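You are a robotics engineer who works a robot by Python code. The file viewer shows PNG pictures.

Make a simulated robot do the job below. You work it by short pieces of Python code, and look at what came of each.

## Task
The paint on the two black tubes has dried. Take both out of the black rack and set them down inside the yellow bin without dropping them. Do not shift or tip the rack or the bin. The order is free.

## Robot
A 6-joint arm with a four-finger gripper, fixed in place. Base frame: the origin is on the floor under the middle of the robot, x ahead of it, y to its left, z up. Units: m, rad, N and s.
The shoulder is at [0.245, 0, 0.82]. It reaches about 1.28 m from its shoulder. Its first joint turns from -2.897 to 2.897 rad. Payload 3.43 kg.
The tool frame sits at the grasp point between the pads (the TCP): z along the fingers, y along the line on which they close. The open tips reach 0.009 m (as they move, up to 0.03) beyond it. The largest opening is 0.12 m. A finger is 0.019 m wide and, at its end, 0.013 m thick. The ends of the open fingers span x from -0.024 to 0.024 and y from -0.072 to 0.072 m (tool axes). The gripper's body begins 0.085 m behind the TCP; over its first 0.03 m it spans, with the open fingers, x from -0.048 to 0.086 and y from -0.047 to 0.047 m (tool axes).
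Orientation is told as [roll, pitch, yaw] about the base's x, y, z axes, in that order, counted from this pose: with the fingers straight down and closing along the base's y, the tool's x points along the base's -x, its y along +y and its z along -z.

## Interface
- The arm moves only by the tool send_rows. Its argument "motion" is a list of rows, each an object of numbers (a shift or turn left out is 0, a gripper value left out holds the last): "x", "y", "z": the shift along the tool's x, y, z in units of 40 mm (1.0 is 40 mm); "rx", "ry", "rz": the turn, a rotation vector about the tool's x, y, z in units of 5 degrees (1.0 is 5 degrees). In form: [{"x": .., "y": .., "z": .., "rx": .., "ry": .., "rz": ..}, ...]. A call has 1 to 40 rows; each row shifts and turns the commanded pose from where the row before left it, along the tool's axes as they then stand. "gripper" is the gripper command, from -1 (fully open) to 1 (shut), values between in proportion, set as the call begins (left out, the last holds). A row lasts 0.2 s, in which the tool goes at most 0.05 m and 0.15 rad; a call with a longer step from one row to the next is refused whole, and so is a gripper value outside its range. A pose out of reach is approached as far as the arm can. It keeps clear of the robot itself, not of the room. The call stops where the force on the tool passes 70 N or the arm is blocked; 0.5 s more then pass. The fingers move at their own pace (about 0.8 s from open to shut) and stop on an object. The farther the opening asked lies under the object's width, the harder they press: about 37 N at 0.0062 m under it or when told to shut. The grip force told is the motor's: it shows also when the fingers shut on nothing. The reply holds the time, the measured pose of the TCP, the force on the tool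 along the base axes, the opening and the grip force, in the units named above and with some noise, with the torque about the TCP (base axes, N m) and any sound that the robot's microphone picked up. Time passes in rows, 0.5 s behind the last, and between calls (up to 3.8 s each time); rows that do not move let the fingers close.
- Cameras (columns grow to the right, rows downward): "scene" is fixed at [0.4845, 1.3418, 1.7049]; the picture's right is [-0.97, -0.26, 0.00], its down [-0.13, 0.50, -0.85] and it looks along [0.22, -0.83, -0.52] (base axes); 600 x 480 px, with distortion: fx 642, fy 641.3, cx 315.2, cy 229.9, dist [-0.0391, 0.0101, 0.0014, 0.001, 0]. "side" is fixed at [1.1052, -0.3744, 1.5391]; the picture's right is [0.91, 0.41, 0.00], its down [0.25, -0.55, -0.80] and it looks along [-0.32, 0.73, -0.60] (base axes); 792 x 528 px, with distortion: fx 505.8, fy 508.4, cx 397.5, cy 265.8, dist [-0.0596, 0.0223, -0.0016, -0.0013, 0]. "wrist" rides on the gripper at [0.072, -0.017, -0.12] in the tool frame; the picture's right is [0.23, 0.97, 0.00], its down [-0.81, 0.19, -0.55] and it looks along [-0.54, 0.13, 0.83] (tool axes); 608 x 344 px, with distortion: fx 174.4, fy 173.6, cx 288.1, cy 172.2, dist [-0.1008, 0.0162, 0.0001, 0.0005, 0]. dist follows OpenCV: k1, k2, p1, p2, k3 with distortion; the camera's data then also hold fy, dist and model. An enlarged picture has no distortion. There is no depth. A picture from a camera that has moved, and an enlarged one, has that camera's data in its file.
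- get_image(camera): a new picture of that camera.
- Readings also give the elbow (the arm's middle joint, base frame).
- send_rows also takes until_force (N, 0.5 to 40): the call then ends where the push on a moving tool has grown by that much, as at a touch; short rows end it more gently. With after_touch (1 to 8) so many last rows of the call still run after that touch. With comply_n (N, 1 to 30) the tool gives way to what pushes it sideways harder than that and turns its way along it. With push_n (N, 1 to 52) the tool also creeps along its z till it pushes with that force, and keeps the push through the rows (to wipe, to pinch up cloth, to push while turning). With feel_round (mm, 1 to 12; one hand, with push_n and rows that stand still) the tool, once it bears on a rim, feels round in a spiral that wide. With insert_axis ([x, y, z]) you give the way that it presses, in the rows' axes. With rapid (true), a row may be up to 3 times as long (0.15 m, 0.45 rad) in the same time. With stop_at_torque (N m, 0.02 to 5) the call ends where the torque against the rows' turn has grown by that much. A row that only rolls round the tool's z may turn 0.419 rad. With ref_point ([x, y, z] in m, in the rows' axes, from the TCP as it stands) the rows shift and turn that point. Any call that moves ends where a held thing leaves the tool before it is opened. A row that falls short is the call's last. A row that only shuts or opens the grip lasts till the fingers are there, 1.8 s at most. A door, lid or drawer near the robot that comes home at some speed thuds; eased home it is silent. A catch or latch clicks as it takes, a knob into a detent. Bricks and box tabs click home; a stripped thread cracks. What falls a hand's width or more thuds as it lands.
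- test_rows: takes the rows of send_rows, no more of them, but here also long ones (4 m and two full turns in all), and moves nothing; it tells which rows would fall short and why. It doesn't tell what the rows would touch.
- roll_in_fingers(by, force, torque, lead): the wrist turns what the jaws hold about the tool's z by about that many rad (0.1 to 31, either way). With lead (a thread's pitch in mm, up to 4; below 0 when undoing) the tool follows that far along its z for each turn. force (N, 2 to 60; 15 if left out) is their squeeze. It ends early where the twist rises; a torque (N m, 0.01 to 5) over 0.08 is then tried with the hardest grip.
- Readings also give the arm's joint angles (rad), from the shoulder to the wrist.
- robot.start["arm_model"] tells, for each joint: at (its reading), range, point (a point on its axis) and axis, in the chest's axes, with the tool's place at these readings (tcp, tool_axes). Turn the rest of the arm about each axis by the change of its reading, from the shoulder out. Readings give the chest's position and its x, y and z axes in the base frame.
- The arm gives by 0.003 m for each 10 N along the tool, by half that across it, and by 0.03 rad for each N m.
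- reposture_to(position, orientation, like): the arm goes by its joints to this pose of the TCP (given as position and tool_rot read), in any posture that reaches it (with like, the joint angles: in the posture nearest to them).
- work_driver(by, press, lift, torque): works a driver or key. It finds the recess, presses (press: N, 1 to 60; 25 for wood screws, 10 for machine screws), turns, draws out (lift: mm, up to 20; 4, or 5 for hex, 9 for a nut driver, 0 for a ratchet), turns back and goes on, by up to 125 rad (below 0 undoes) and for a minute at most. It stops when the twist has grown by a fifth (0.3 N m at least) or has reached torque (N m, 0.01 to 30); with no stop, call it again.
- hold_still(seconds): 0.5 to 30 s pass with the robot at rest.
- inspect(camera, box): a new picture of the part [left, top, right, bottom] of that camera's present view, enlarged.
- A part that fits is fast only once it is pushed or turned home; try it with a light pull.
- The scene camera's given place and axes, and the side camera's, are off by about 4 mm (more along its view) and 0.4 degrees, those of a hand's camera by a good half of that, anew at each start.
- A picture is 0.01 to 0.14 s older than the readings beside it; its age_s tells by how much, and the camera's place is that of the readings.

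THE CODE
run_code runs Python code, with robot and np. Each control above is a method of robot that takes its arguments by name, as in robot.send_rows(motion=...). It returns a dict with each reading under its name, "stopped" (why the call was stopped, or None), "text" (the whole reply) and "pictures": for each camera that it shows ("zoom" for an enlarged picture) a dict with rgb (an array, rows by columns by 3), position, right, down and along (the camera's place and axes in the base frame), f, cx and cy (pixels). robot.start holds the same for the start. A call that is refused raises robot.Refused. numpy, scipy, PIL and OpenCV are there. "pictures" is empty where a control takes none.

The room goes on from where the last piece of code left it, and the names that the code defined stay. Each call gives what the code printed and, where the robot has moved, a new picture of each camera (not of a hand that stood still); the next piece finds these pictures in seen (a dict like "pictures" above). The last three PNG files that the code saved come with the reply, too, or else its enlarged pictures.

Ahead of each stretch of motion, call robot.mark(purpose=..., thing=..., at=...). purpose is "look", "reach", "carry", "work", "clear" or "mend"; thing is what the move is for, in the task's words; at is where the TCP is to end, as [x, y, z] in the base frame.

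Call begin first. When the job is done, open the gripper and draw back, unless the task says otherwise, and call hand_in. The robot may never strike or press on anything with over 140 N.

Request:
begin()

```text
The code runs in /workdir/runs/start0.
time: 0.0
position: [0.486, 0.1994, 1.2233]
tool_rot: [0.003, 0.001, 0.001]
wrist_force: [-0.4, 1.1, -0.1]
torque: [-0.01, -0.01, -0.02]
grip_width: 0.1196
grip_force: 0.0
joint angles: [-0.73, -0.41, 0.0, 1.112, -0.007, 1.559, 0.73]
elbow: [0.0977, -0.1316, 1.2755]
chest position: [0.256, -0.0014, 0.8162]
chest axes: [[0.9999, -0.0002, -0.0132], [0.0002, 1.0, 0.0], [0.0132, 0.0, 0.9999]]
at 0 s; pictures: scene, wrist, side
```

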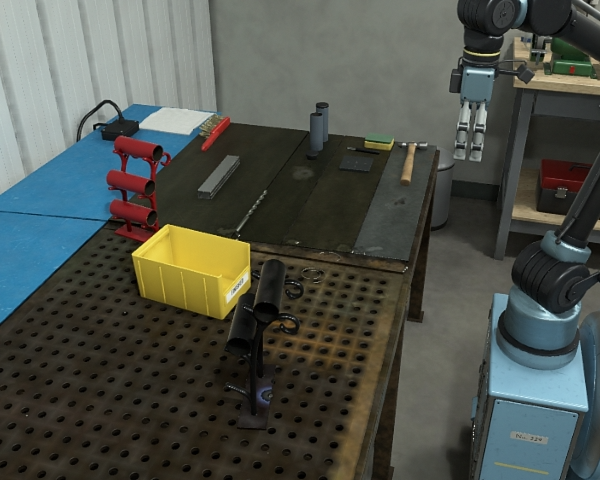

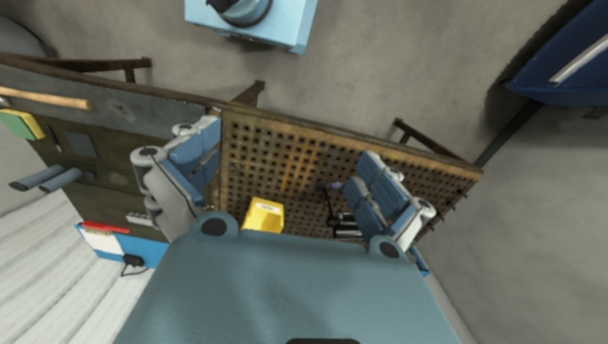

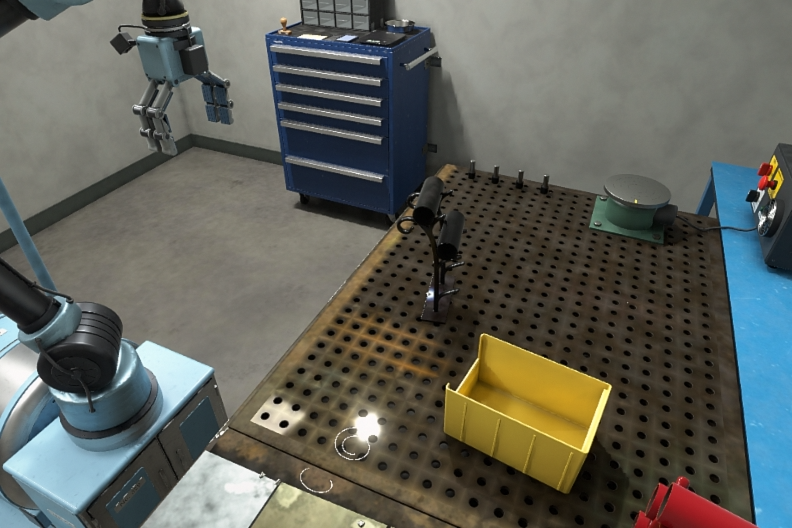

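```python
from PIL import Image
print(robot.start.keys())
print(robot.start['arm_model'])
for k,p in robot.start['pictures'].items():
    print(k,{a:b for a,b in p.items() if a!='rgb'})
z1=robot.inspect(camera='scene',box=[200,245,330,440])
print(z1['text'])
Z1=z1['pictures']['zoom']; print({a:b for a,b in Z1.items() if a!='rgb'},Z1['rgb'].shape)
z2=robot.inspect(camera='side',box=[370,165,490,335])
Z2=z2['pictures']['zoom']; print({a:b for a,b in Z2.items() if a!='rgb'},Z2['rgb'].shape)
```

```text
dict_keys(['stopped', 'text', 'time', 'position', 'tool_rot', 'wrist_force', 'torque', 'grip_width', 'grip_force', 'joint angles', 'elbow', 'chest position', 'chest axes', 'pictures', 'arm_model'])
{'at': [-0.72937, -0.40963, 0.0, 1.11177, -0.00733, 1.55858, 0.72955], 'range': [[-2.86234, 2.86234], [-0.90757, 1.46608], [0.0, 0.0], [0.48869, 2.9147], [-2.86234, 2.86234], [-2.00713, 2.00713], [-3.00197, 3.00197]], 'point': [[-0.0088, 0.0, -0.1566], [-0.0109, 0.0, 0.0034], [-0.0571, -0.0397, 0.1399], [-0.1648, -0.1323, 0.4584], [0.1279, 0.1317, 0.658], [0.2024, 0.1984, 0.659], [0.2042, 0.1985, 0.594]], 'axis': [[0.0132, 0.0, -0.9999], [0.0, 0.0, 0.0], [0.0, 0.0, 0.0], [0.0, 0.0, 0.0], [0.7455, 0.6665, 0.0099], [-0.6663, 0.7455, -0.0162], [0.0273, 0.0027, -0.9996]], 'slides': [False, False, False, False, False, False, False], 'tcp': [0.209, 0.199, 0.4161], 'tool_axes': [[-0.9996, 0.0001, -0.0273], [0.0, 1.0, 0.0027], [0.0273, 0.0027, -0.9996]]}
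scene {'position': array([0.4845, 1.3418, 1.7049]), 'right': array([-0.9668, -0.2554,  0.    ]), 'down': array([-0.1328,  0.5027, -0.8542]), 'along': array([ 0.2181, -0.8259, -0.5199]), 'f': 642.0, 'cx': 315.2, 'cy': 229.9, 'fy': 641.3, 'dist': array([-0.0391,  0.0101,  0.0014,  0.001 ,  0.    ]), 'model': 'radial', 'age_s': 0.05}
wrist {'position': array([0.4137, 0.1821, 1.343 ]), 'right': array([-0.23  ,  0.9732,  0.002 ]), 'down': array([0.8102, 0.1903, 0.5543]), 'along': array([ 0.5391,  0.1291, -0.8323]), 'f': 174.4, 'cx': 288.1, 'cy': 172.2, 'fy': 173.6, 'dist': array([-1.008e-01,  1.620e-02,  1.000e-04,  5.000e-04,  0.000e+00]), 'model': 'radial', 'age_s': 0.035}
side {'position': array([ 1.1052, -0.3744,  1.5391]), 'right': array([0.9134, 0.4071, 0.    ]), 'down': array([ 0.2457, -0.5513, -0.7973]), 'along': array([-0.3246,  0.7282, -0.6036]), 'f': 505.8, 'cx': 397.5, 'cy': 265.8, 'fy': 508.4, 'dist': array([-0.0596,  0.0223, -0.0016, -0.0013,  0.    ]), 'model': 'radial', 'age_s': 0.032}
2.44 times; it has an f, cx and cy of its own
{'position': array([0.4845, 1.3418, 1.7049]), 'right': array([-0.9668, -0.2554,  0.    ]), 'down': array([-0.1328,  0.5027, -0.8542]), 'along': array([ 0.2181, -0.8259, -0.5199]), 'f': 1567.1, 'cx': 423.2, 'cy': -36.9, 'age_s': 0.05} (479, 600, 3)
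{'position': array([ 1.1052, -0.3744,  1.5391]), 'right': array([0.9134, 0.4071, 0.    ]), 'down': array([ 0.2457, -0.5513, -0.7973]), 'along': array([-0.3246,  0.7282, -0.6036]), 'f': 1559.9, 'cx': 295.1, 'cy': 310.4, 'age_s': 0.032} (524, 792, 3)
at 0 s; pictures: 002_zoom.png, 003_zoom.png
```

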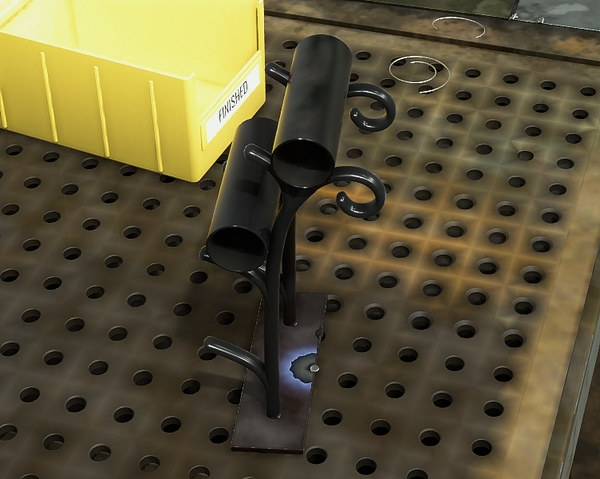

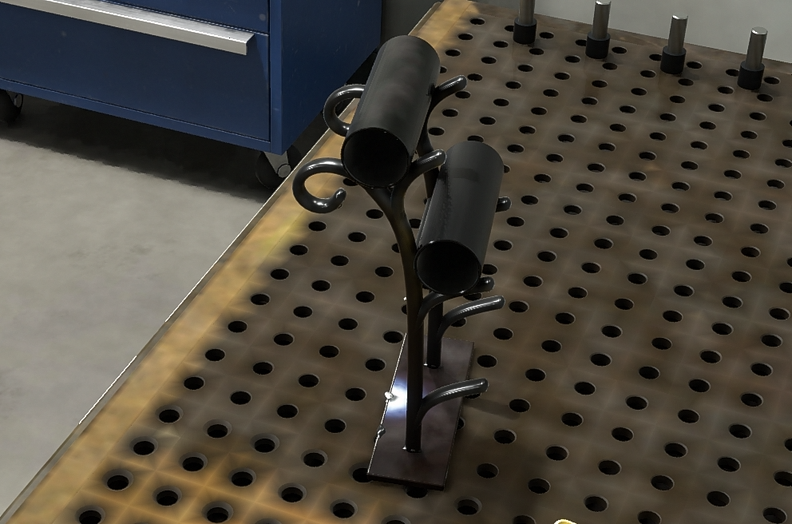

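```python
import cv2
def zoom(cam,box,name,gamma=0.55):
    z=robot.inspect(camera=cam,box=box); Z=z['pictures']['zoom']
    im=(255*(Z['rgb']/255.)**gamma).astype(np.uint8)
    Image.fromarray(im).save(name+'.png')
    print(name,z['text'],{a:b for a,b in Z.items() if a in('f','cx','cy')},Z['rgb'].shape)
    return Z
A1=zoom('scene',[215,252,315,362],'A1')
A2=zoom('side',[385,170,475,275],'A2')
```

```text
A1 4.34 times; it has an f, cx and cy of its own {'f': 2785.1, 'cx': 518.3, 'cy': -96.0} (479, 600, 3)
A2 5.00 times; it has an f, cx and cy of its own {'f': 2530.1, 'cx': 232.6, 'cy': 477.8} (524, 792, 3)
at 0 s; pictures: A1.png, A2.png
```

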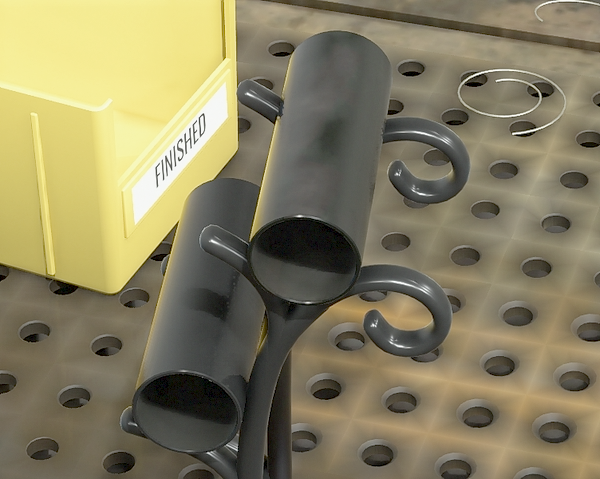

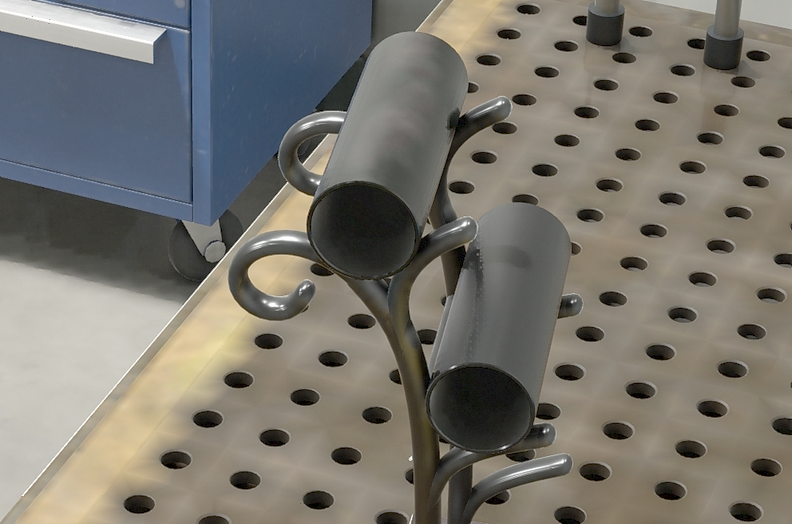

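```python
def ray(P,u,v):
    if 'dist' in P:
        K=np.array([[P['f'],0,P['cx']],[0,P['fy'],P['cy']],[0,0,1]])
        x,y=cv2.undistortPoints(np.array([[[u,v]]],float),K,np.array(P['dist']))[0,0]
    else:
        x=(u-P['cx'])/P['f']; y=(v-P['cy'])/P['f']
    d=x*P['right']+y*P['down']+P['along']
    return np.array(P['position']),d/np.linalg.norm(d)
def proj(P,X):
    X=np.atleast_2d(X)-P['position']
    c=np.stack([X@P['right'],X@P['down'],X@P['along']],1)
    if 'dist' in P:
        K=np.array([[P['f'],0,P['cx']],[0,P['fy'],P['cy']],[0,0,1]])
        return cv2.projectPoints(c,np.zeros(3),np.zeros(3),K,np.array(P['dist']))[0][:,0]
    return np.stack([P['cx']+P['f']*c[:,0]/c[:,2],P['cy']+P['f']*c[:,1]/c[:,2]],1)
def tri(*obs):
    A=np.zeros((3,3));b=np.zeros(3);rs=[]
    for P,u,v in obs:
        o,d=ray(P,u,v);M=np.eye(3)-np.outer(d,d);A+=M;b+=M@o;rs.append((o,M))
    X=np.linalg.solve(A,b)
    return X,[round(float(np.linalg.norm(M@(X-o))),4) for o,M in rs]
def onz(P,u,v,z):
    o,d=ray(P,u,v);return o+d*(z-o[2])/d[2]
np.set_printoptions(precision=4,suppress=True)
for n,a,b in [('tip+y',(210,238),(502,107)),('tip-y',(247,92),(467,229)),('top+y',(305,260),(416,77)),('top-y',(340,75),(363.5,229)),('low+y',(186,411),(522,243)),('low-y',(231,220),(481,408)),('curl+y',(374,320),(335,172)),('curl-y',(398,169),(306,289)),('midtip+y',(131,420),(574,304))]:
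    print(n,*tri((A1,*a),(A2,*b)))
for n,a,b in [('foot+y+x',(231,447),(474,342)),('foot-y-x',(327,294),(368,474)),('lowtip+y',(210,343),(498,301)),('post+y',(273,415),(433,364)),('post-y',(290,323),(413,449))]:
    print(n,*tri((Z1,*a),(Z2,*b)))
B1=zoom('scene',[120,215,265,330],'B1',1)
B2=zoom('side',[430,325,625,500],'B2',1)
```

```text
tip+y [0.8246 0.532  1.0213] [0.0005, 0.0005]
tip-y [0.8442 0.434  1.0213] [0.0007, 0.0007]
top+y [0.7833 0.5382 1.0235] [0.0008, 0.0008]
top-y [0.8087 0.4146 1.0233] [0.0004, 0.0004]
low+y [0.8326 0.5507 0.9457] [0.0005, 0.0005]
low-y [0.8579 0.4265 0.9445] [0.0002, 0.0002]
curl+y [0.7593 0.5174 0.9821] [0.0027, 0.0027]
curl-y [0.7816 0.4223 0.984 ] [0.0008, 0.0008]
midtip+y [0.8613 0.5417 0.9266] [0.0004, 0.0004]
foot+y+x [0.8379 0.5768 0.7673] [0.0003, 0.0003]
foot-y-x [0.818  0.3995 0.7678] [0.0003, 0.0003]
lowtip+y [0.8628 0.5439 0.8382] [0.0002, 0.0002]
post+y [0.8176 0.5379 0.7668] [0.0005, 0.0005]
post-y [0.8377 0.4391 0.7665] [0.0003, 0.0003]
B1 4.11 times; it has an f, cx and cy of its own {'f': 2638.4, 'cx': 806.2, 'cy': 63.6} (479, 600, 3)
B2 2.91 times; it has an f, cx and cy of its own {'f': 1469.7, 'cx': 9.2, 'cy': -171.5} (524, 792, 3)
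at 0 s; pictures: B1.png, B2.png
```

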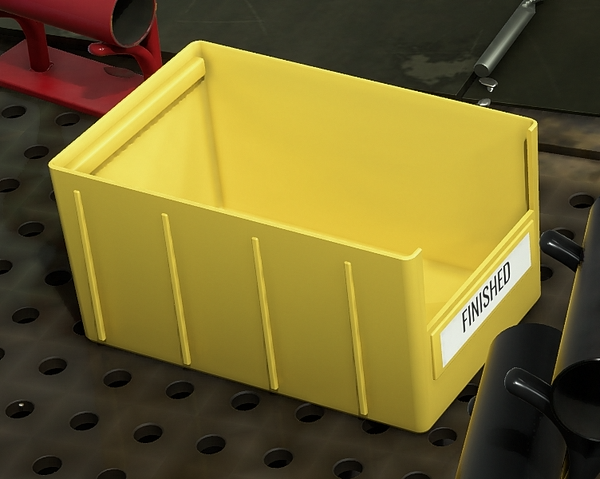

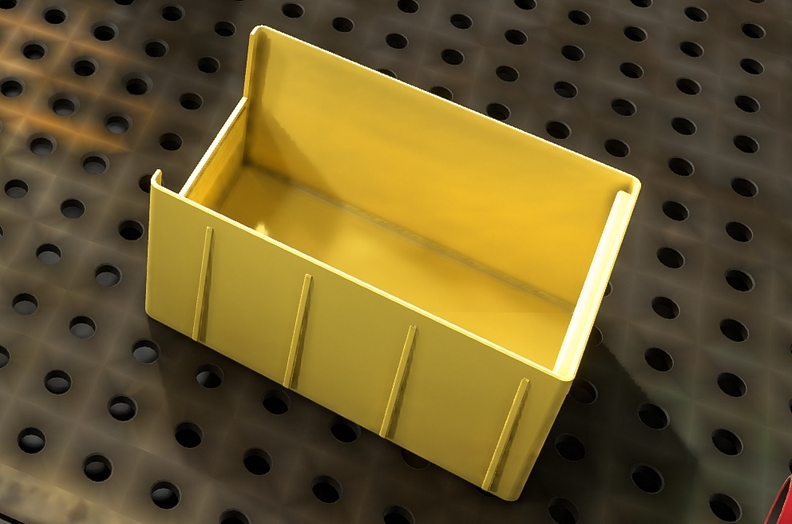

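```python
BC={}
for n,a,b in [('+x+y',(49,166),(641,180)),('+x-y',(197,40),(570,381)),('-x-y',(537,120),(150,185)),('-x+y',(412,260),(258,25)),('lip-y',(529,211),(181,195)),('lip+y',(425,327),(246,98))]:
    BC[n],e=tri((B1,*a),(B2,*b));print(n,BC[n],e)
for z in (0.76,0.763):
    print(z,onz(B1,424,434,z),onz(B1,86,339,z),onz(B1,541,296,z),onz(B2,146,314,z),onz(B2,513,503,z))
print('inner floor',onz(B2,247,163,0.766),onz(B2,575,308,0.766))
from scipy.optimize import least_squares
def cyl_draw(P,c,yaw,L,r,im,col,pitch=0,s=1):
    a=np.array([-np.sin(yaw)*np.cos(pitch),np.cos(yaw)*np.cos(pitch),np.sin(pitch)]);n=np.array([np.cos(yaw),np.sin(yaw),0]);w=np.cross(n,a)
    t=np.linspace(0,2*np.pi,60)
    for e in(-1,1):
        pts=proj(P,c+e*L/2*a+r*(np.outer(np.cos(t),n)+np.outer(np.sin(t),w)))
        for p in pts: cv2.circle(im,(int(round(p[0]*s)),int(round(p[1]*s))),1,col,-1)
def fit(obs,x0):
    def res(x):
        c=x[:3];yaw,L,r=x[3:6]
        a=np.array([-np.sin(yaw),np.cos(yaw),0]);out=[]
        for P,e,pts in obs:
            for u,v in pts:
                o,d=ray(P,u,v);ce=c+e*L/2*a
                X=o+d*((ce-o)@a)/(d@a);out.append(np.linalg.norm(X-ce)-r)
        return np.array(out)*1000
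    s=least_squares(res,x0);print(s.x,np.degrees(s.x[3]),s.fun.round(1));return s.x
T1=fit([(A1,1,[(248,258),(305,214),(361,262),(305,306)]),(A1,-1,[(338,31),(310,37),(375,45),(390,68),(293,54)]),(A2,-1,[(307,228),(360,180),(420,230),(366,279)]),(A2,1,[(415,32),(385,40),(450,45),(467,72)])],[.796,.476,1.023,.2,.126,.025])
T2=fit([(A1,1,[(132,408),(185,369),(241,415),(188,453)]),(A1,-1,[(228,178),(200,185),(255,183),(187,198)]),(A2,-1,[(426,404),(478,361),(536,410),(484,454)]),(A2,1,[(520,202),(495,208),(552,214),(570,242)])],[.845,.488,.945,.2,.126,.025])
for P,n in((A1,'A1'),(A2,'A2')):
    im=(255*(P['rgb']/255.)**.55).astype(np.uint8).copy()
    for T in(T1,T2): cyl_draw(P,T[:3],*T[3:],im,(255,0,0))
    Image.fromarray(im).save(n+'f.png')
```

```text
+x+y [1.2093 0.2584 0.8875] [0.0, 0.0]
+x-y [1.1892 0.1127 0.8887] [0.0003, 0.0003]
-x-y [0.9606 0.1435 0.8878] [0.0005, 0.0005]
-x+y [0.9791 0.2899 0.8869] [0.0002, 0.0002]
lip-y [0.9638 0.1753 0.845 ] [0.0064, 0.0064]
lip+y [0.9806 0.2777 0.8333] [0.0001, 0.0001]
0.76 [0.9859 0.281  0.76  ] [1.2108 0.2501 0.76  ] [0.9665 0.1416 0.76  ] [0.9628 0.1504 0.76  ] [1.1866 0.1196 0.76  ]
0.763 [0.9843 0.2843 0.763 ] [1.2085 0.2535 0.763 ] [0.965  0.1454 0.763 ] [0.9634 0.1484 0.763 ] [1.1863 0.1177 0.763 ]
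inner floor [0.9862 0.284  0.766 ] [1.2012 0.2567 0.766 ]
[0.7963 0.4758 1.0229 0.2015 0.126  0.0224] 11.544827428793699 [-1.   0.3  0.4  0.5  0.3  0.1  0.3  0.1 -0.6 -0.5 -0.   0.3 -0.3 -0.3
 -0.8  0.4  0.7]
[0.8452 0.4876 0.9447 0.2011 0.1265 0.0224] 11.520927146425356 [-0.4 -0.1 -0.1  0.2 -0.  -0.2  0.8 -0.5 -0.5  0.6  0.4  0.3  0.1 -0.6
 -0.   0. ]
at 0 s; pictures: A1f.png, A2f.png
```

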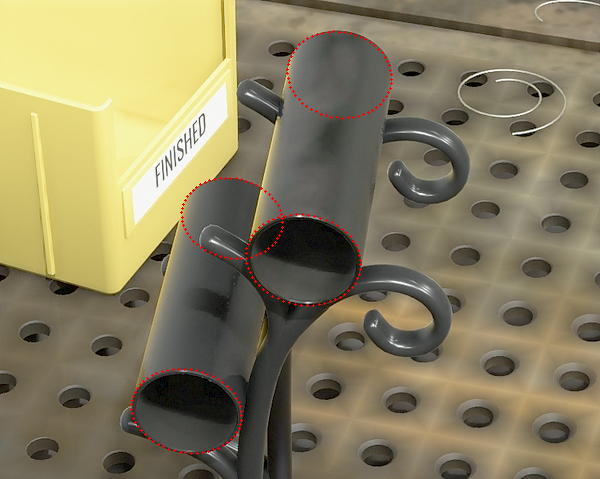

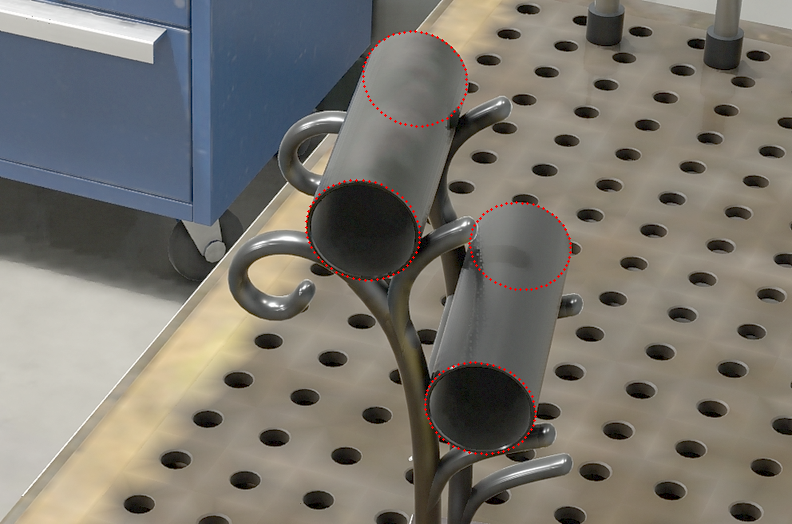

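```python
G1=zoom('scene',[425,40,545,170],'G1',0.8)
G2=zoom('side',[95,10,255,165],'G2',0.8)
W0=zoom('wrist',[100,80,460,280],'W0',0.7)
```

```text
G1 3.63 times; it has an f, cx and cy of its own {'f': 2332.3, 'cx': -320.4, 'cy': 696.8} (479, 600, 3)
G2 3.28 times; it has an f, cx and cy of its own {'f': 1656.6, 'cx': 1138.2, 'cy': 853.6} (524, 792, 3)
W0 1.46 times; it has an f, cx and cy of its own {'f': 254.9, 'cx': 320.5, 'cy': 158.9} (346, 608, 3)
at 0 s; pictures: G1.png, G2.png, W0.png
```

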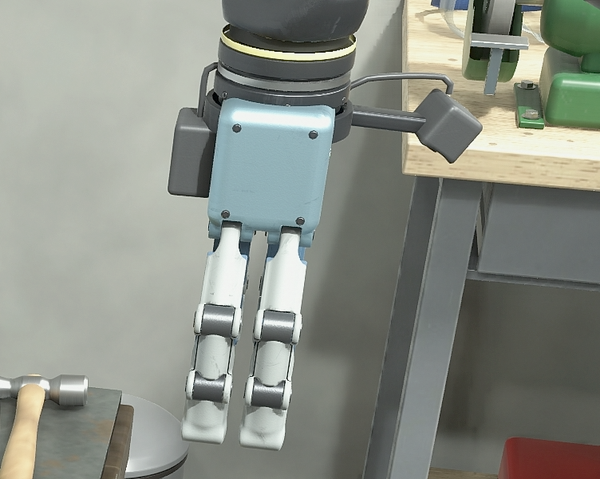

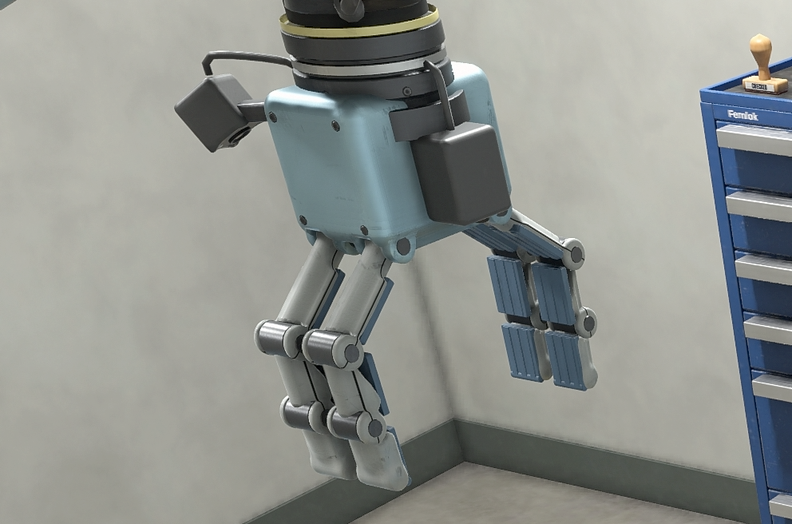

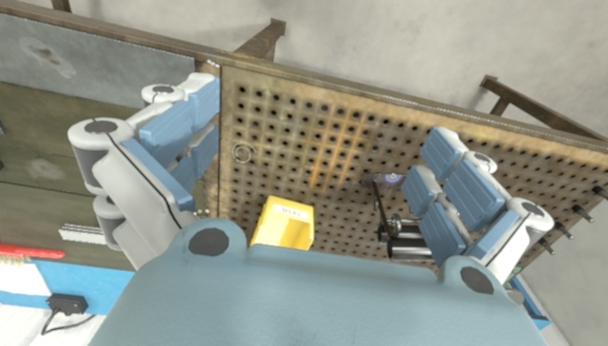

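```python
from scipy.spatial.transform import Rotation as Rot
R0=np.diag([-1.,1,-1])
def Rof(rpy): return Rot.from_euler('xyz',rpy).as_matrix()@R0
p0=np.array(robot.start['position']);Rs=Rof(robot.start['tool_rot'])
def onplane(P,u,v,pt,n):
    o,d=ray(P,u,v);return o+d*((pt-o)@n)/(d@n)
for n,uv,x in [('base',(403,246),-.026),('mid-',(352,353),-.026),('dist-',(375,429),-.026),('tip-',(408,486),-.024),('mid+',(577,255),-.026),('dist+',(590,324),-.026),('tip+ inner',(585,391),-.023),('tip+ inner',(511,376),.023),('padtop',(578,337),-.023),('box',(470,224),-.048)]:
    X=onplane(G2,*uv,p0+Rs[:,0]*x,Rs[:,0]);print(n,Rs.T@(X-p0))
for n,uv,y in [('tipL',(182,438),.068),('tipR',(282,447),.068),('boxbot',(168,192),.015),('boxtop',(180,110),.015),('bodyL',(208,225),.04),('bodyR',(319,232),.04),('cam bot',(452,163),-.005),('cam out',(483,126),-.005),('midL',(193,320),.08),('midR',(302,326),.08)]:
    X=onplane(G1,*uv,p0+Rs[:,1]*y,Rs[:,1]);print(n,Rs.T@(X-p0))
for n,uv,x in [('base-',(208,241),.026),('base+',(477,280),.026),('mid-',(99,127),.026),('mid+',(533,209),.026),('dist-',(162,89),.026),('dist+',(481,158),.026),('tip-',(216,77),.024),('tip+',(432,129),.024)]:
    X=onplane(W0,*uv,p0+Rs[:,0]*x,Rs[:,0]);print(n,Rs.T@(X-p0))
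for P,n in((G1,'G1'),(G2,'G2'),(W0,'W0')):
    im=(255*(P['rgb']/255.)**.7).astype(np.uint8).copy()
    pts=[p0+Rs@np.array([x,y,.009]) for x in(-.024,-.005,.005,.024) for y in(-.072,-.06,.06,.072)]
    if n!='W0': pts+=[p0+Rs@np.array([.072,-.017,-.12])]
    for p in proj(P,np.array(pts)): cv2.circle(im,(int(round(p[0])),int(round(p[1]))),2,(255,0,0),-1)
    if n=='W0':
        for T in(T1,T2): cyl_draw(P,T[:3],*T[3:],im,(255,0,0))
    Image.fromarray(im).save(n+'f.png')
```

```text
base [-0.026  -0.0314 -0.0909]
mid- [-0.026  -0.0737 -0.0576]
dist- [-0.026  -0.0734 -0.0231]
tip- [-0.024  -0.0629  0.0088]
mid+ [-0.026   0.0743 -0.0567]
dist+ [-0.026   0.0736 -0.0223]
tip+ inner [-0.023   0.0634  0.0097]
tip+ inner [0.023  0.0613 0.0082]
padtop [-0.023   0.0664 -0.0176]
box [-0.048  -0.0118 -0.0976]
tipL [-0.0268  0.068   0.0062]
tipR [0.0212 0.068  0.0053]
boxbot [-0.0491  0.015  -0.0993]
boxtop [-0.0477  0.015  -0.1401]
bodyL [-0.0275  0.04   -0.0931]
bodyR [ 0.0242  0.04   -0.0944]
cam bot [ 0.0819 -0.005  -0.1185]
cam out [ 0.0929 -0.005  -0.1374]
midL [-0.028   0.08   -0.0602]
midR [ 0.022   0.08   -0.0623]
base- [ 0.026  -0.0293 -0.0861]
base+ [ 0.026   0.0314 -0.086 ]
mid- [ 0.026  -0.071  -0.0541]
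mid+ [ 0.026   0.0722 -0.0535]
dist- [ 0.026  -0.0705 -0.0205]
dist+ [ 0.026   0.0704 -0.021 ]
tip- [ 0.024  -0.0602  0.0112]
tip+ [0.024  0.0575 0.0064]
at 0 s; pictures: G1f.png, G2f.png, W0f.png
```

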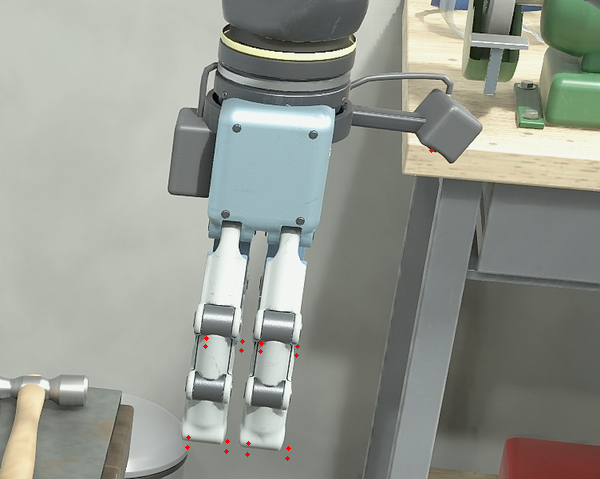

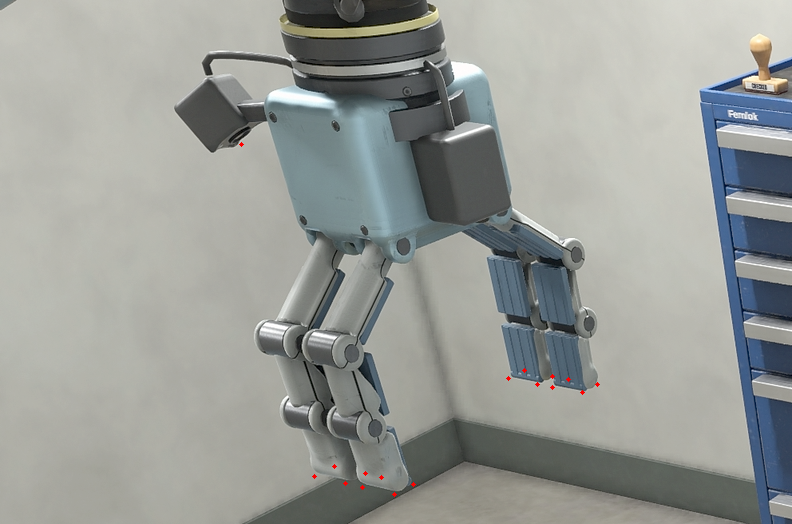

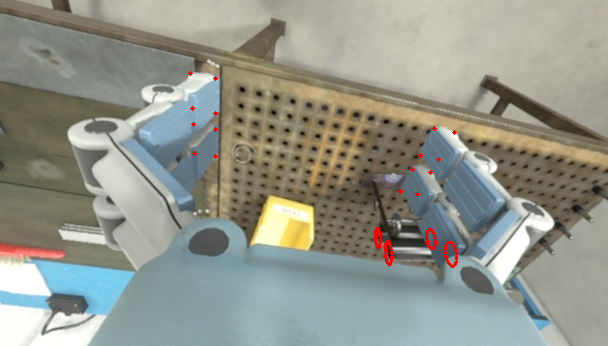

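```python
C1=zoom('side',[435,328,540,445],'C1',1.3)
C2=zoom('side',[525,372,625,497],'C2',1.3)
C3=zoom('scene',[185,228,265,325],'C3',1.5)
```

```text
C1 4.41 times; it has an f, cx and cy of its own {'f': 2229.5, 'cx': -5.5, 'cy': -273.5} (524, 792, 3)
C2 4.04 times; it has an f, cx and cy of its own {'f': 2045.7, 'cx': -336.2, 'cy': -431.1} (524, 792, 3)
C3 4.92 times; it has an f, cx and cy of its own {'f': 3157.7, 'cx': 744.5, 'cy': 9.6} (479, 600, 3)
at 0 s; pictures: C1.png, C2.png, C3.png
```

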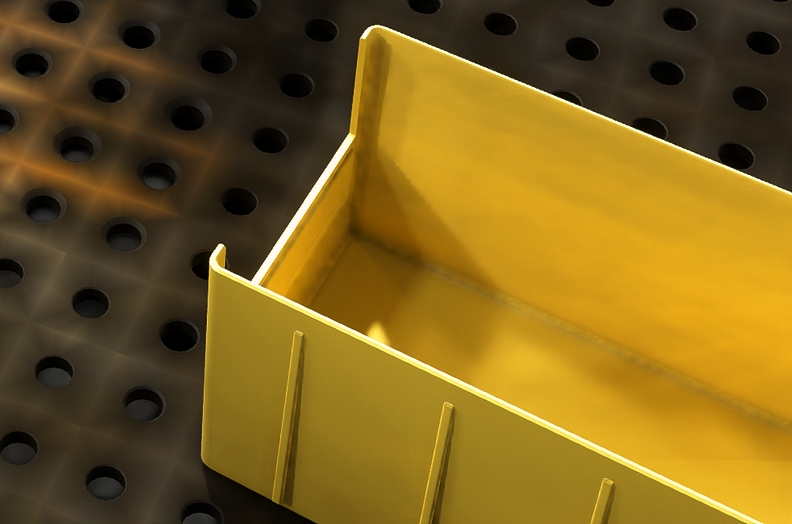

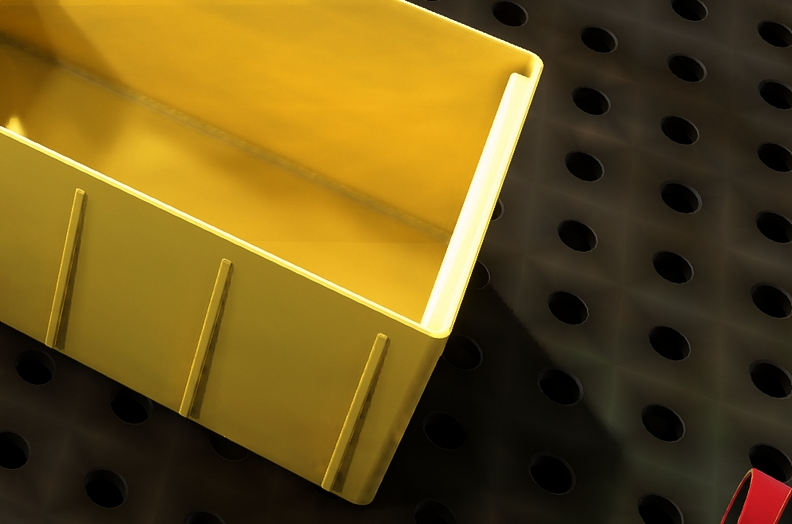

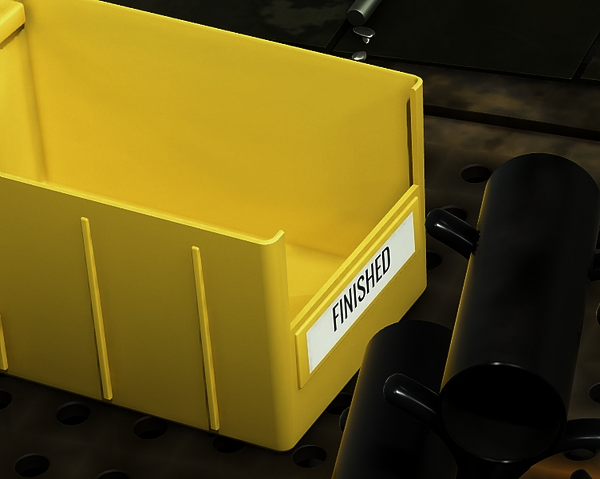

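```python
print(tri((C3,283,231),(C1,363,38)),tri((C3,414,86),(C1,221,245)),tri((C3,293,322),(C1,352,136)))
zr=0.8875
yb=np.radians(-7.7);cb=np.array([1.0845,0.201,0]);eb=np.array([np.cos(yb),np.sin(yb),0]);fb=np.array([-np.sin(yb),np.cos(yb),0])
def inb(X): return np.array([(X-cb)@eb,(X-cb)@fb,X[2]])
print('rim +y outer (side)',[inb(onz(C1,*p,zr)) for p in[(390,28),(600,114),(791,191)]],inb(onz(C2,530,51,zr)))
print('rim -y inner (side)',[inb(onz(C1,*p,zr)) for p in[(225,268),(500,397),(760,520)]],inb(onz(C2,420,323,zr)))
print('rim -y outer (side)',[inb(onz(C1,*p,zr)) for p in[(225,275),(500,404)]],inb(onz(C2,420,330,zr)))
print('rim back outer (side)',[inb(onz(C2,*p,zr)) for p in[(542,70),(452,330)]])
print('ledge',[inb(onz(C2,*p,zr-.01)) for p in[(512,74),(421,321)]])
print('rim -y outer (scene)',[inb(onz(B1,*p,zr)) for p in[(203,41),(530,118)]])
print('rim +y outer (scene)',[inb(onz(B1,*p,zr)) for p in[(55,169),(400,259)]])
print('rim back outer (scene)',[inb(onz(B1,*p,zr)) for p in[(50,161),(190,43)]])
for z in(.762,.766):
    print(z,'bottom -y (side)',[inb(onz(C1,*p,z)) for p in[(210,468),(313,522)]],inb(onz(C2,352,502,z)))
    print(z,'bottom +y (scene)',[inb(onz(C3,*p,z)) for p in[(275,450),(20,378)]],inb(onz(B1,92,341,z)))
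    print(z,'bottom front (scene)',[inb(onz(C3,*p,z)) for p in[(296,445),(425,291)]])
    print(z,'floor +y (side)',[inb(onz(C1,*p,z+.003)) for p in[(360,235),(791,427)]],inb(onz(C2,450,243,z+.003)))
    print(z,'floor front (side)',[inb(onz(C1,*p,z+.003)) for p in[(348,240),(311,303)]])
# table height from hole pattern and small marks
print('spatter',tri((Z1,314,368),(Z2,388,396)))
print('foot bottom',tri((Z1,303,453),(Z2,403,335)))
```

```text
(array([0.9781, 0.2801, 0.8877]), [0.0002, 0.0002]) (array([0.9614, 0.154 , 0.8891]), [0.0001, 0.0001]) (array([0.9796, 0.2761, 0.834 ]), [0.0006, 0.0006])
rim +y outer (side) [array([-0.1089,  0.0755,  0.8875]), array([-0.0192,  0.075 ,  0.8875]), array([0.0559, 0.0751, 0.8875])] [0.1106 0.0745 0.8875]
rim -y inner (side) [array([-0.1102, -0.0707,  0.8875]), array([-0.0036, -0.0707,  0.8875]), array([ 0.0872, -0.0711,  0.8875])] [ 0.1064 -0.0714  0.8875]
rim -y outer (side) [array([-0.1087, -0.0735,  0.8875]), array([-0.0025, -0.0734,  0.8875])] [ 0.1072 -0.0742  0.8875]
rim back outer (side) [array([0.1169, 0.0672, 0.8875]), array([ 0.1168, -0.0682,  0.8875])]
ledge [array([0.1074, 0.0685, 0.8775]), array([ 0.1067, -0.0628,  0.8775])]
rim -y outer (scene) [array([ 0.1132, -0.0755,  0.8875]), array([-0.1096, -0.0741,  0.8875])]
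rim +y outer (scene) [array([0.1111, 0.0747, 0.8875]), array([-0.1107,  0.0763,  0.8875])]
rim back outer (scene) [array([0.1186, 0.0691, 0.8875]), array([ 0.1191, -0.0705,  0.8875])]
0.762 bottom -y (side) [array([-0.1094, -0.0681,  0.762 ]), array([-0.0638, -0.0686,  0.762 ])] [ 0.107  -0.0686  0.762 ]
0.762 bottom +y (scene) [array([-0.1035,  0.0684,  0.762 ]), array([0.0372, 0.0679, 0.762 ])] [0.1123 0.0679 0.762 ]
0.762 bottom front (scene) [array([-0.1108,  0.0614,  0.762 ]), array([-0.1106, -0.0695,  0.762 ])]
0.762 floor +y (side) [array([-0.1068,  0.0705,  0.765 ]), array([0.0834, 0.0712, 0.765 ])] [0.1085 0.0679 0.765 ]
0.762 floor front (side) [array([-0.1101,  0.0651,  0.765 ]), array([-0.1093,  0.0253,  0.765 ])]
0.766 bottom -y (side) [array([-0.1084, -0.0707,  0.766 ]), array([-0.063 , -0.0712,  0.766 ])] [ 0.1069 -0.0712  0.766 ]
0.766 bottom +y (scene) [array([-0.1062,  0.0726,  0.766 ]), array([0.0338, 0.0721, 0.766 ])] [0.1087 0.0721 0.766 ]
0.766 bottom front (scene) [array([-0.1135,  0.0656,  0.766 ]), array([-0.1133, -0.0647,  0.766 ])]
0.766 floor +y (side) [array([-0.1058,  0.0672,  0.769 ]), array([0.0835, 0.0679, 0.769 ])] [0.1085 0.0646 0.769 ]
0.766 floor front (side) [array([-0.1091,  0.0618,  0.769 ]), array([-0.1082,  0.0222,  0.769 ])]
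spatter (array([0.8009, 0.4847, 0.7693]), [0.001, 0.001])
foot bottom (array([0.7828, 0.5658, 0.7647]), [0.0014, 0.0014])
at 0 s; pictures: none, as the robot has not moved
```

```python
Sa=robot.inspect(camera='scene',box=[230,250,400,400])['pictures']['zoom']
Sb=robot.inspect(camera='side',box=[300,280,500,430])['pictures']['zoom']
def ortho(P,z,xr,yr,res=.001):
    xs=np.arange(*xr,res);ys=np.arange(*yr,res);X,Y=np.meshgrid(xs,ys)
    uv=proj(P,np.stack([X.ravel(),Y.ravel(),np.full(X.size,z)],1)).astype(np.float32)
    return cv2.remap(P['rgb'],uv[:,0].reshape(X.shape),uv[:,1].reshape(X.shape),cv2.INTER_LINEAR)
for z in np.arange(.756,.772,.002):
    a=ortho(Sa,z,(.86,.94),(.12,.2));b=ortho(Sb,z,(.86,.94),(.12,.2))
for nm,P,pts,t in [('side ribs',C1,[(297,332),(276,502),(447,404)],-.0745),('side ribs',C2,[(79,190),(49,346),(226,261),(183,415),(381,336),(325,489)],-.0745),('scene ribs',C3,[(85,218),(108,399),(195,247),(214,430)],.0755)]:
    print(nm,[inb(onplane(P,*p,cb+fb*t,fb)) for p in pts])
a=ortho(Sa,.763,(.68,.98),(.05,.45),.0006);b=ortho(Sb,.763,(.68,.98),(.05,.45),.0006)
Image.fromarray((255*(np.hstack([a,b])[::-1]/255.)**.6).astype(np.uint8)).save('ortho.png')
# layout search in plan view
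from scipy.optimize import differential_evolution
def rect(c,ang,hx,hy,off=0):
    a=np.array([np.cos(ang),np.sin(ang)]);n=np.array([-a[1],a[0]])
    return np.array([c+(off+i*hx)*a+j*hy*n for i,j in((1,1),(-1,1),(-1,-1),(1,-1))]),a,n
def sep(A,B):
    best=-1
    for ax in(A[1],A[2],B[1],B[2]):
        pa=A[0]@ax;pb=B[0]@ax;best=max(best,pa.min()-pb.max(),pb.min()-pa.max())
    return best
def wall(A,hw): return min(hw-np.abs(A[0][:,1]).max(),.106-A[0][:,0].max(),.109+A[0][:,0].min())
def clear(x):
    m=[];tb=[];fg=[]
    for k in(0,4):
        c=x[k:k+2];t=rect(c,x[k+2],.063,.0224);f=rect(c,x[k+2],.024,.040,x[k+3]);kn=rect(c,x[k+2],.026,.047,x[k+3])
        m+=[wall(t,.068),wall(kn,.069)];tb.append(t);fg.append(f)
    m+=[sep(tb[0],tb[1]),sep(tb[0],fg[1])]
    return -min(m)
for seed in range(3):
    s=differential_evolution(clear,[(-.08,.08),(-.03,.03),(-1.6,1.6),(-.01,.01)]*2,seed=seed,maxiter=150,popsize=12,tol=1e-4,polish=False);print(-s.fun,s.x)
```

```text
side ribs [array([-0.0783, -0.0745,  0.8764]), array([-0.0779, -0.0745,  0.7718]), array([-0.0201, -0.0745,  0.876 ])]
side ribs [array([-0.0201, -0.0745,  0.8763]), array([-0.0197, -0.0745,  0.7715]), array([ 0.0383, -0.0745,  0.8757]), array([ 0.0383, -0.0745,  0.7713]), array([ 0.0961, -0.0745,  0.875 ]), array([ 0.0964, -0.0745,  0.7706])]
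scene ribs [array([-0.0188,  0.0755,  0.876 ]), array([-0.0182,  0.0755,  0.7715]), array([-0.0765,  0.0755,  0.8757]), array([-0.0758,  0.0755,  0.7706])]
0.004999960287000366 [ 0.0533 -0.      1.5708 -0.0025 -0.0375 -0.0014  0.725  -0.0076]
0.004999978607180905 [-0.0555  0.      1.5708  0.0041  0.0353  0.0009  0.6941  0.0099]
0.004999900860343118 [ 0.0516 -0.      1.5708 -0.0083 -0.0394  0.0017 -0.7607  0.0065]
at 0 s; pictures: ortho.png
```

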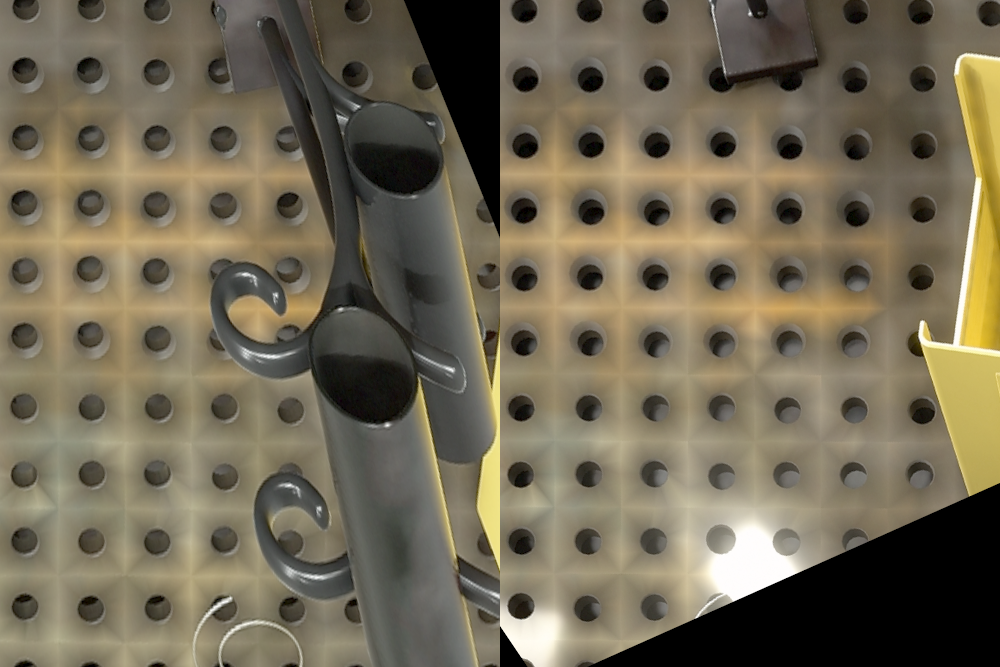

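```python
from scipy.spatial.transform import Slerp
from scipy.special import comb
cmd={'p':p0.copy(),'R':Rof([0,0,0])}
def grip(w): return float(np.clip(1-w/.06,-1,1))
def rows_from(poses,p=None,R=None):
    p=cmd['p'] if p is None else p;R=cmd['R'] if R is None else R;rows=[]
    for q,Q in poses:
        d=R.T@(q-p)/.04;r=np.degrees(Rot.from_matrix(R.T@Q).as_rotvec())/5
        rows.append(dict(zip(('x','y','z','rx','ry','rz'),map(float,np.r_[d,r]))));p,R=q,Q
    return rows
def curve(pts,rad):
    pts=[np.array(p,float) for p in pts];out=[pts[0]]
    for i in range(1,len(pts)-1):
        a,b,c=out[-1],pts[i],pts[i+1];r=rad[i-1] if np.ndim(rad) else rad
        la=np.linalg.norm(b-a);lc=np.linalg.norm(c-b)
        s=b+(a-b)*min(r/max(la,1e-9),1);e=b+(c-b)*min(r/lc,1 if i==len(pts)-2 else .5)
        out+=[a+(s-a)*t for t in np.linspace(0,1,30)[1:]]
        out+=[(1-t)**2*s+2*t*(1-t)*b+t*t*e for t in np.linspace(0,1,30)[1:]]
    a=out[-1];out+=[a+(pts[-1]-a)*t for t in np.linspace(0,1,30)[1:]]
    return np.array(out)
def path(pts,R1,step=.04,rad=.05,turn=(0,1),p=None,R=None,ramp=3,rstep=.12):
    p=cmd['p'] if p is None else p;R=cmd['R'] if R is None else R
    C=curve([p]+list(pts),rad);s=np.r_[0,np.cumsum(np.linalg.norm(np.diff(C,axis=0),axis=1))];L=s[-1]
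    rv=Rot.from_matrix(R.T@R1).as_rotvec()
    for n in range(1,41):
        w=np.array([min(1,(i+.7)/ramp,(n-i-.3)/ramp) for i in range(n)]);w/=w.sum()
        if w.max()*L<=step and w.max()*np.linalg.norm(rv)/(turn[1]-turn[0])<=rstep: break
    u=np.cumsum(w)
    return [(np.array([np.interp(x*L,s,C[:,k]) for k in range(3)]),R@Rot.from_rotvec(rv*np.clip((x-turn[0])/(turn[1]-turn[0]),0,1)).as_matrix()) for x in u]
last=None
def go(poses,**kw):
    global last
    r=robot.send_rows(motion=rows_from(poses),**kw);last=r
    print(r['text'])
    if r['stopped']: cmd['p']=np.array(r['position']);cmd['R']=Rof(r['tool_rot'])
    else: cmd['p'],cmd['R']=poses[-1][0].copy(),poses[-1][1].copy()
    print('cmd',cmd['p'],Rot.from_matrix(cmd['R']@R0).as_euler('xyz'))
    return r
yr=0.2013;nr=np.array([np.cos(yr),np.sin(yr),0]);ar=np.array([-np.sin(yr),np.cos(yr),0]);up=np.array([0,0,1.])
Rg1=Rof([0,0,yr-np.pi/2]);Rb=Rof([0,0,yb-np.pi/2])
g1=T1[:3]+up*.013;pre1=g1+up*.06
P1=path([pre1+up*.07,pre1],Rg1,step=.045,rad=.10,turn=(0,.9),rstep=.14)
print(len(P1));print(robot.test_rows(motion=rows_from(P1))['text'])
b1=cb+eb*.042+up*.80
Rg2=Rot.from_rotvec(ar*np.radians(25)).as_matrix()@Rg1;print(Rg2)
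g2=T2[:3]-Rg2[:,2]*.013
print(robot.test_rows(motion=rows_from([(pre1,Rg1),(g1,Rg1),(pre1,Rg1),(b1+up*.19,Rb),(b1,Rb),(b1+up*.17,Rb),(g2-Rg2[:,2]*.09,Rg2),(g2,Rg2),(g2+nr*.07+up*.04,Rg2)]))['text'])
```

```text
14
every row is in reach
[[-0.1999  0.888  -0.4141]
 [ 0.9798  0.1812 -0.0845]
 [ 0.     -0.4226 -0.9063]]
every row is in reach
at 0 s; pictures: scene, wrist, side
```

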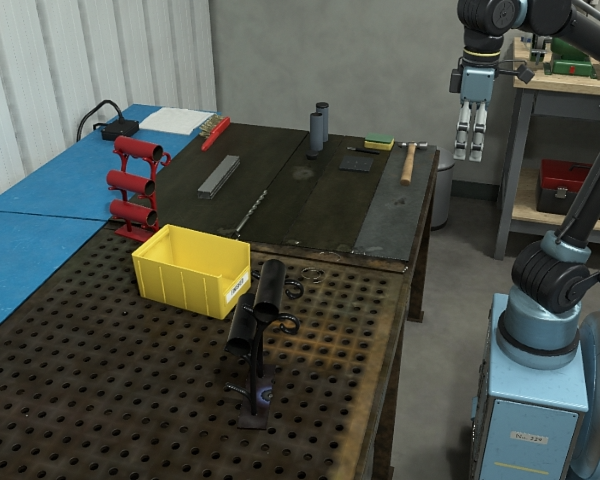

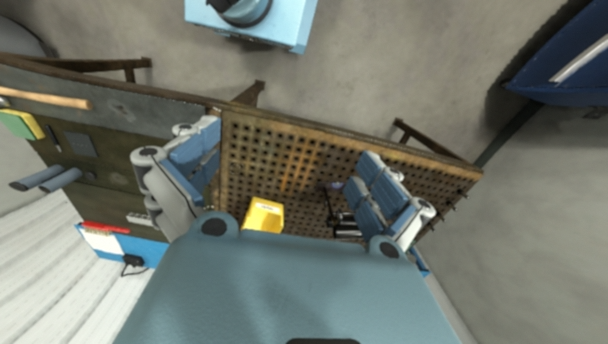

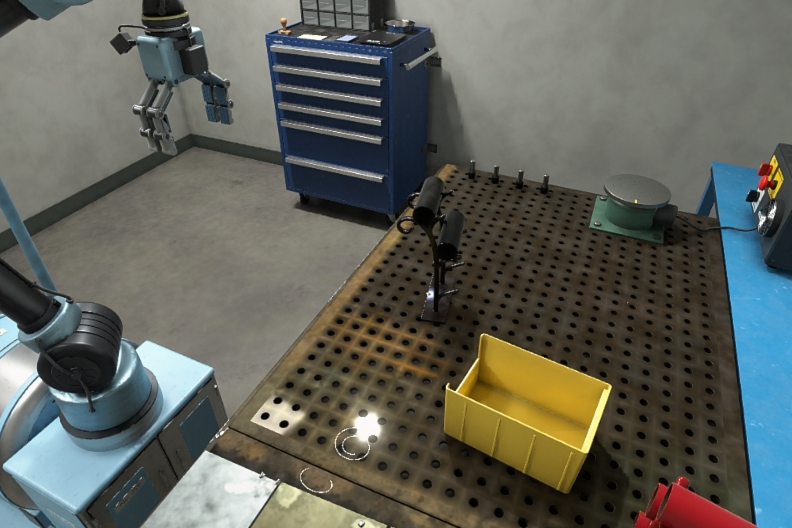

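```python
robot.mark(purpose='reach',thing='upper black tube',at=g1.tolist())
r=go(P1,gripper=grip(.072))
def view(cam,box,name,tubes=(),gamma=.6,pts=None):
    Z=robot.inspect(camera=cam,box=box)['pictures']['zoom']
    im=(255*(Z['rgb']/255.)**gamma).astype(np.uint8).copy()
    for T in tubes: cyl_draw(Z,T[:3],*T[3:],im,(255,0,0))
    if pts is not None:
        for p in proj(Z,np.array(pts)): cv2.circle(im,(int(round(p[0])),int(round(p[1]))),2,(0,255,0),-1)
    Image.fromarray(im).save(name+'.png');return Z
def tips(r):
    p=np.array(r['position']);R=Rof(r['tool_rot']);w=r['grip_width']
    z=.009-.034+np.sqrt(.054**2-(w/2-.018)**2)
    return [p+R@np.array([x,y,z]) for x in(-.024,.024) for y in(-w/2-.012,-w/2,w/2,w/2+.012)]
Wa=view('wrist',[190,90,400,260],'Wa',(T1,T2),pts=tips(r))
Sa=view('scene',[215,200,325,340],'Sa',(T1,),pts=tips(r))
Sb=view('side',[380,120,480,250],'Sb',(T1,),pts=tips(r))
```

```text
time: 4.0
position: [0.7949, 0.475, 1.098]
tool_rot: [0.001, 0.002, -1.368]
wrist_force: [-0.2, -0.1, -0.2]
torque: [-0.03, 0.01, 0.0]
grip_width: 0.0723
grip_force: 0.0
joint angles: [-0.728, 0.363, 0.0, 1.421, -0.009, 1.559, 2.096]
elbow: [0.3746, 0.1197, 1.2839]
joints allow a turn about the tool's z of: [0.873, -5.061]
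chest position: [0.256, -0.0014, 0.8161]
chest axes: [[0.9999, -0.0002, -0.0133], [0.0002, 1.0, -0.0001], [0.0133, 0.0001, 0.9999]]
cmd [0.7963 0.4758 1.0959] [ 0.      0.     -1.3695]
at 4 s; pictures: scene, wrist, side, Wa.png, Sa.png, Sb.png
```

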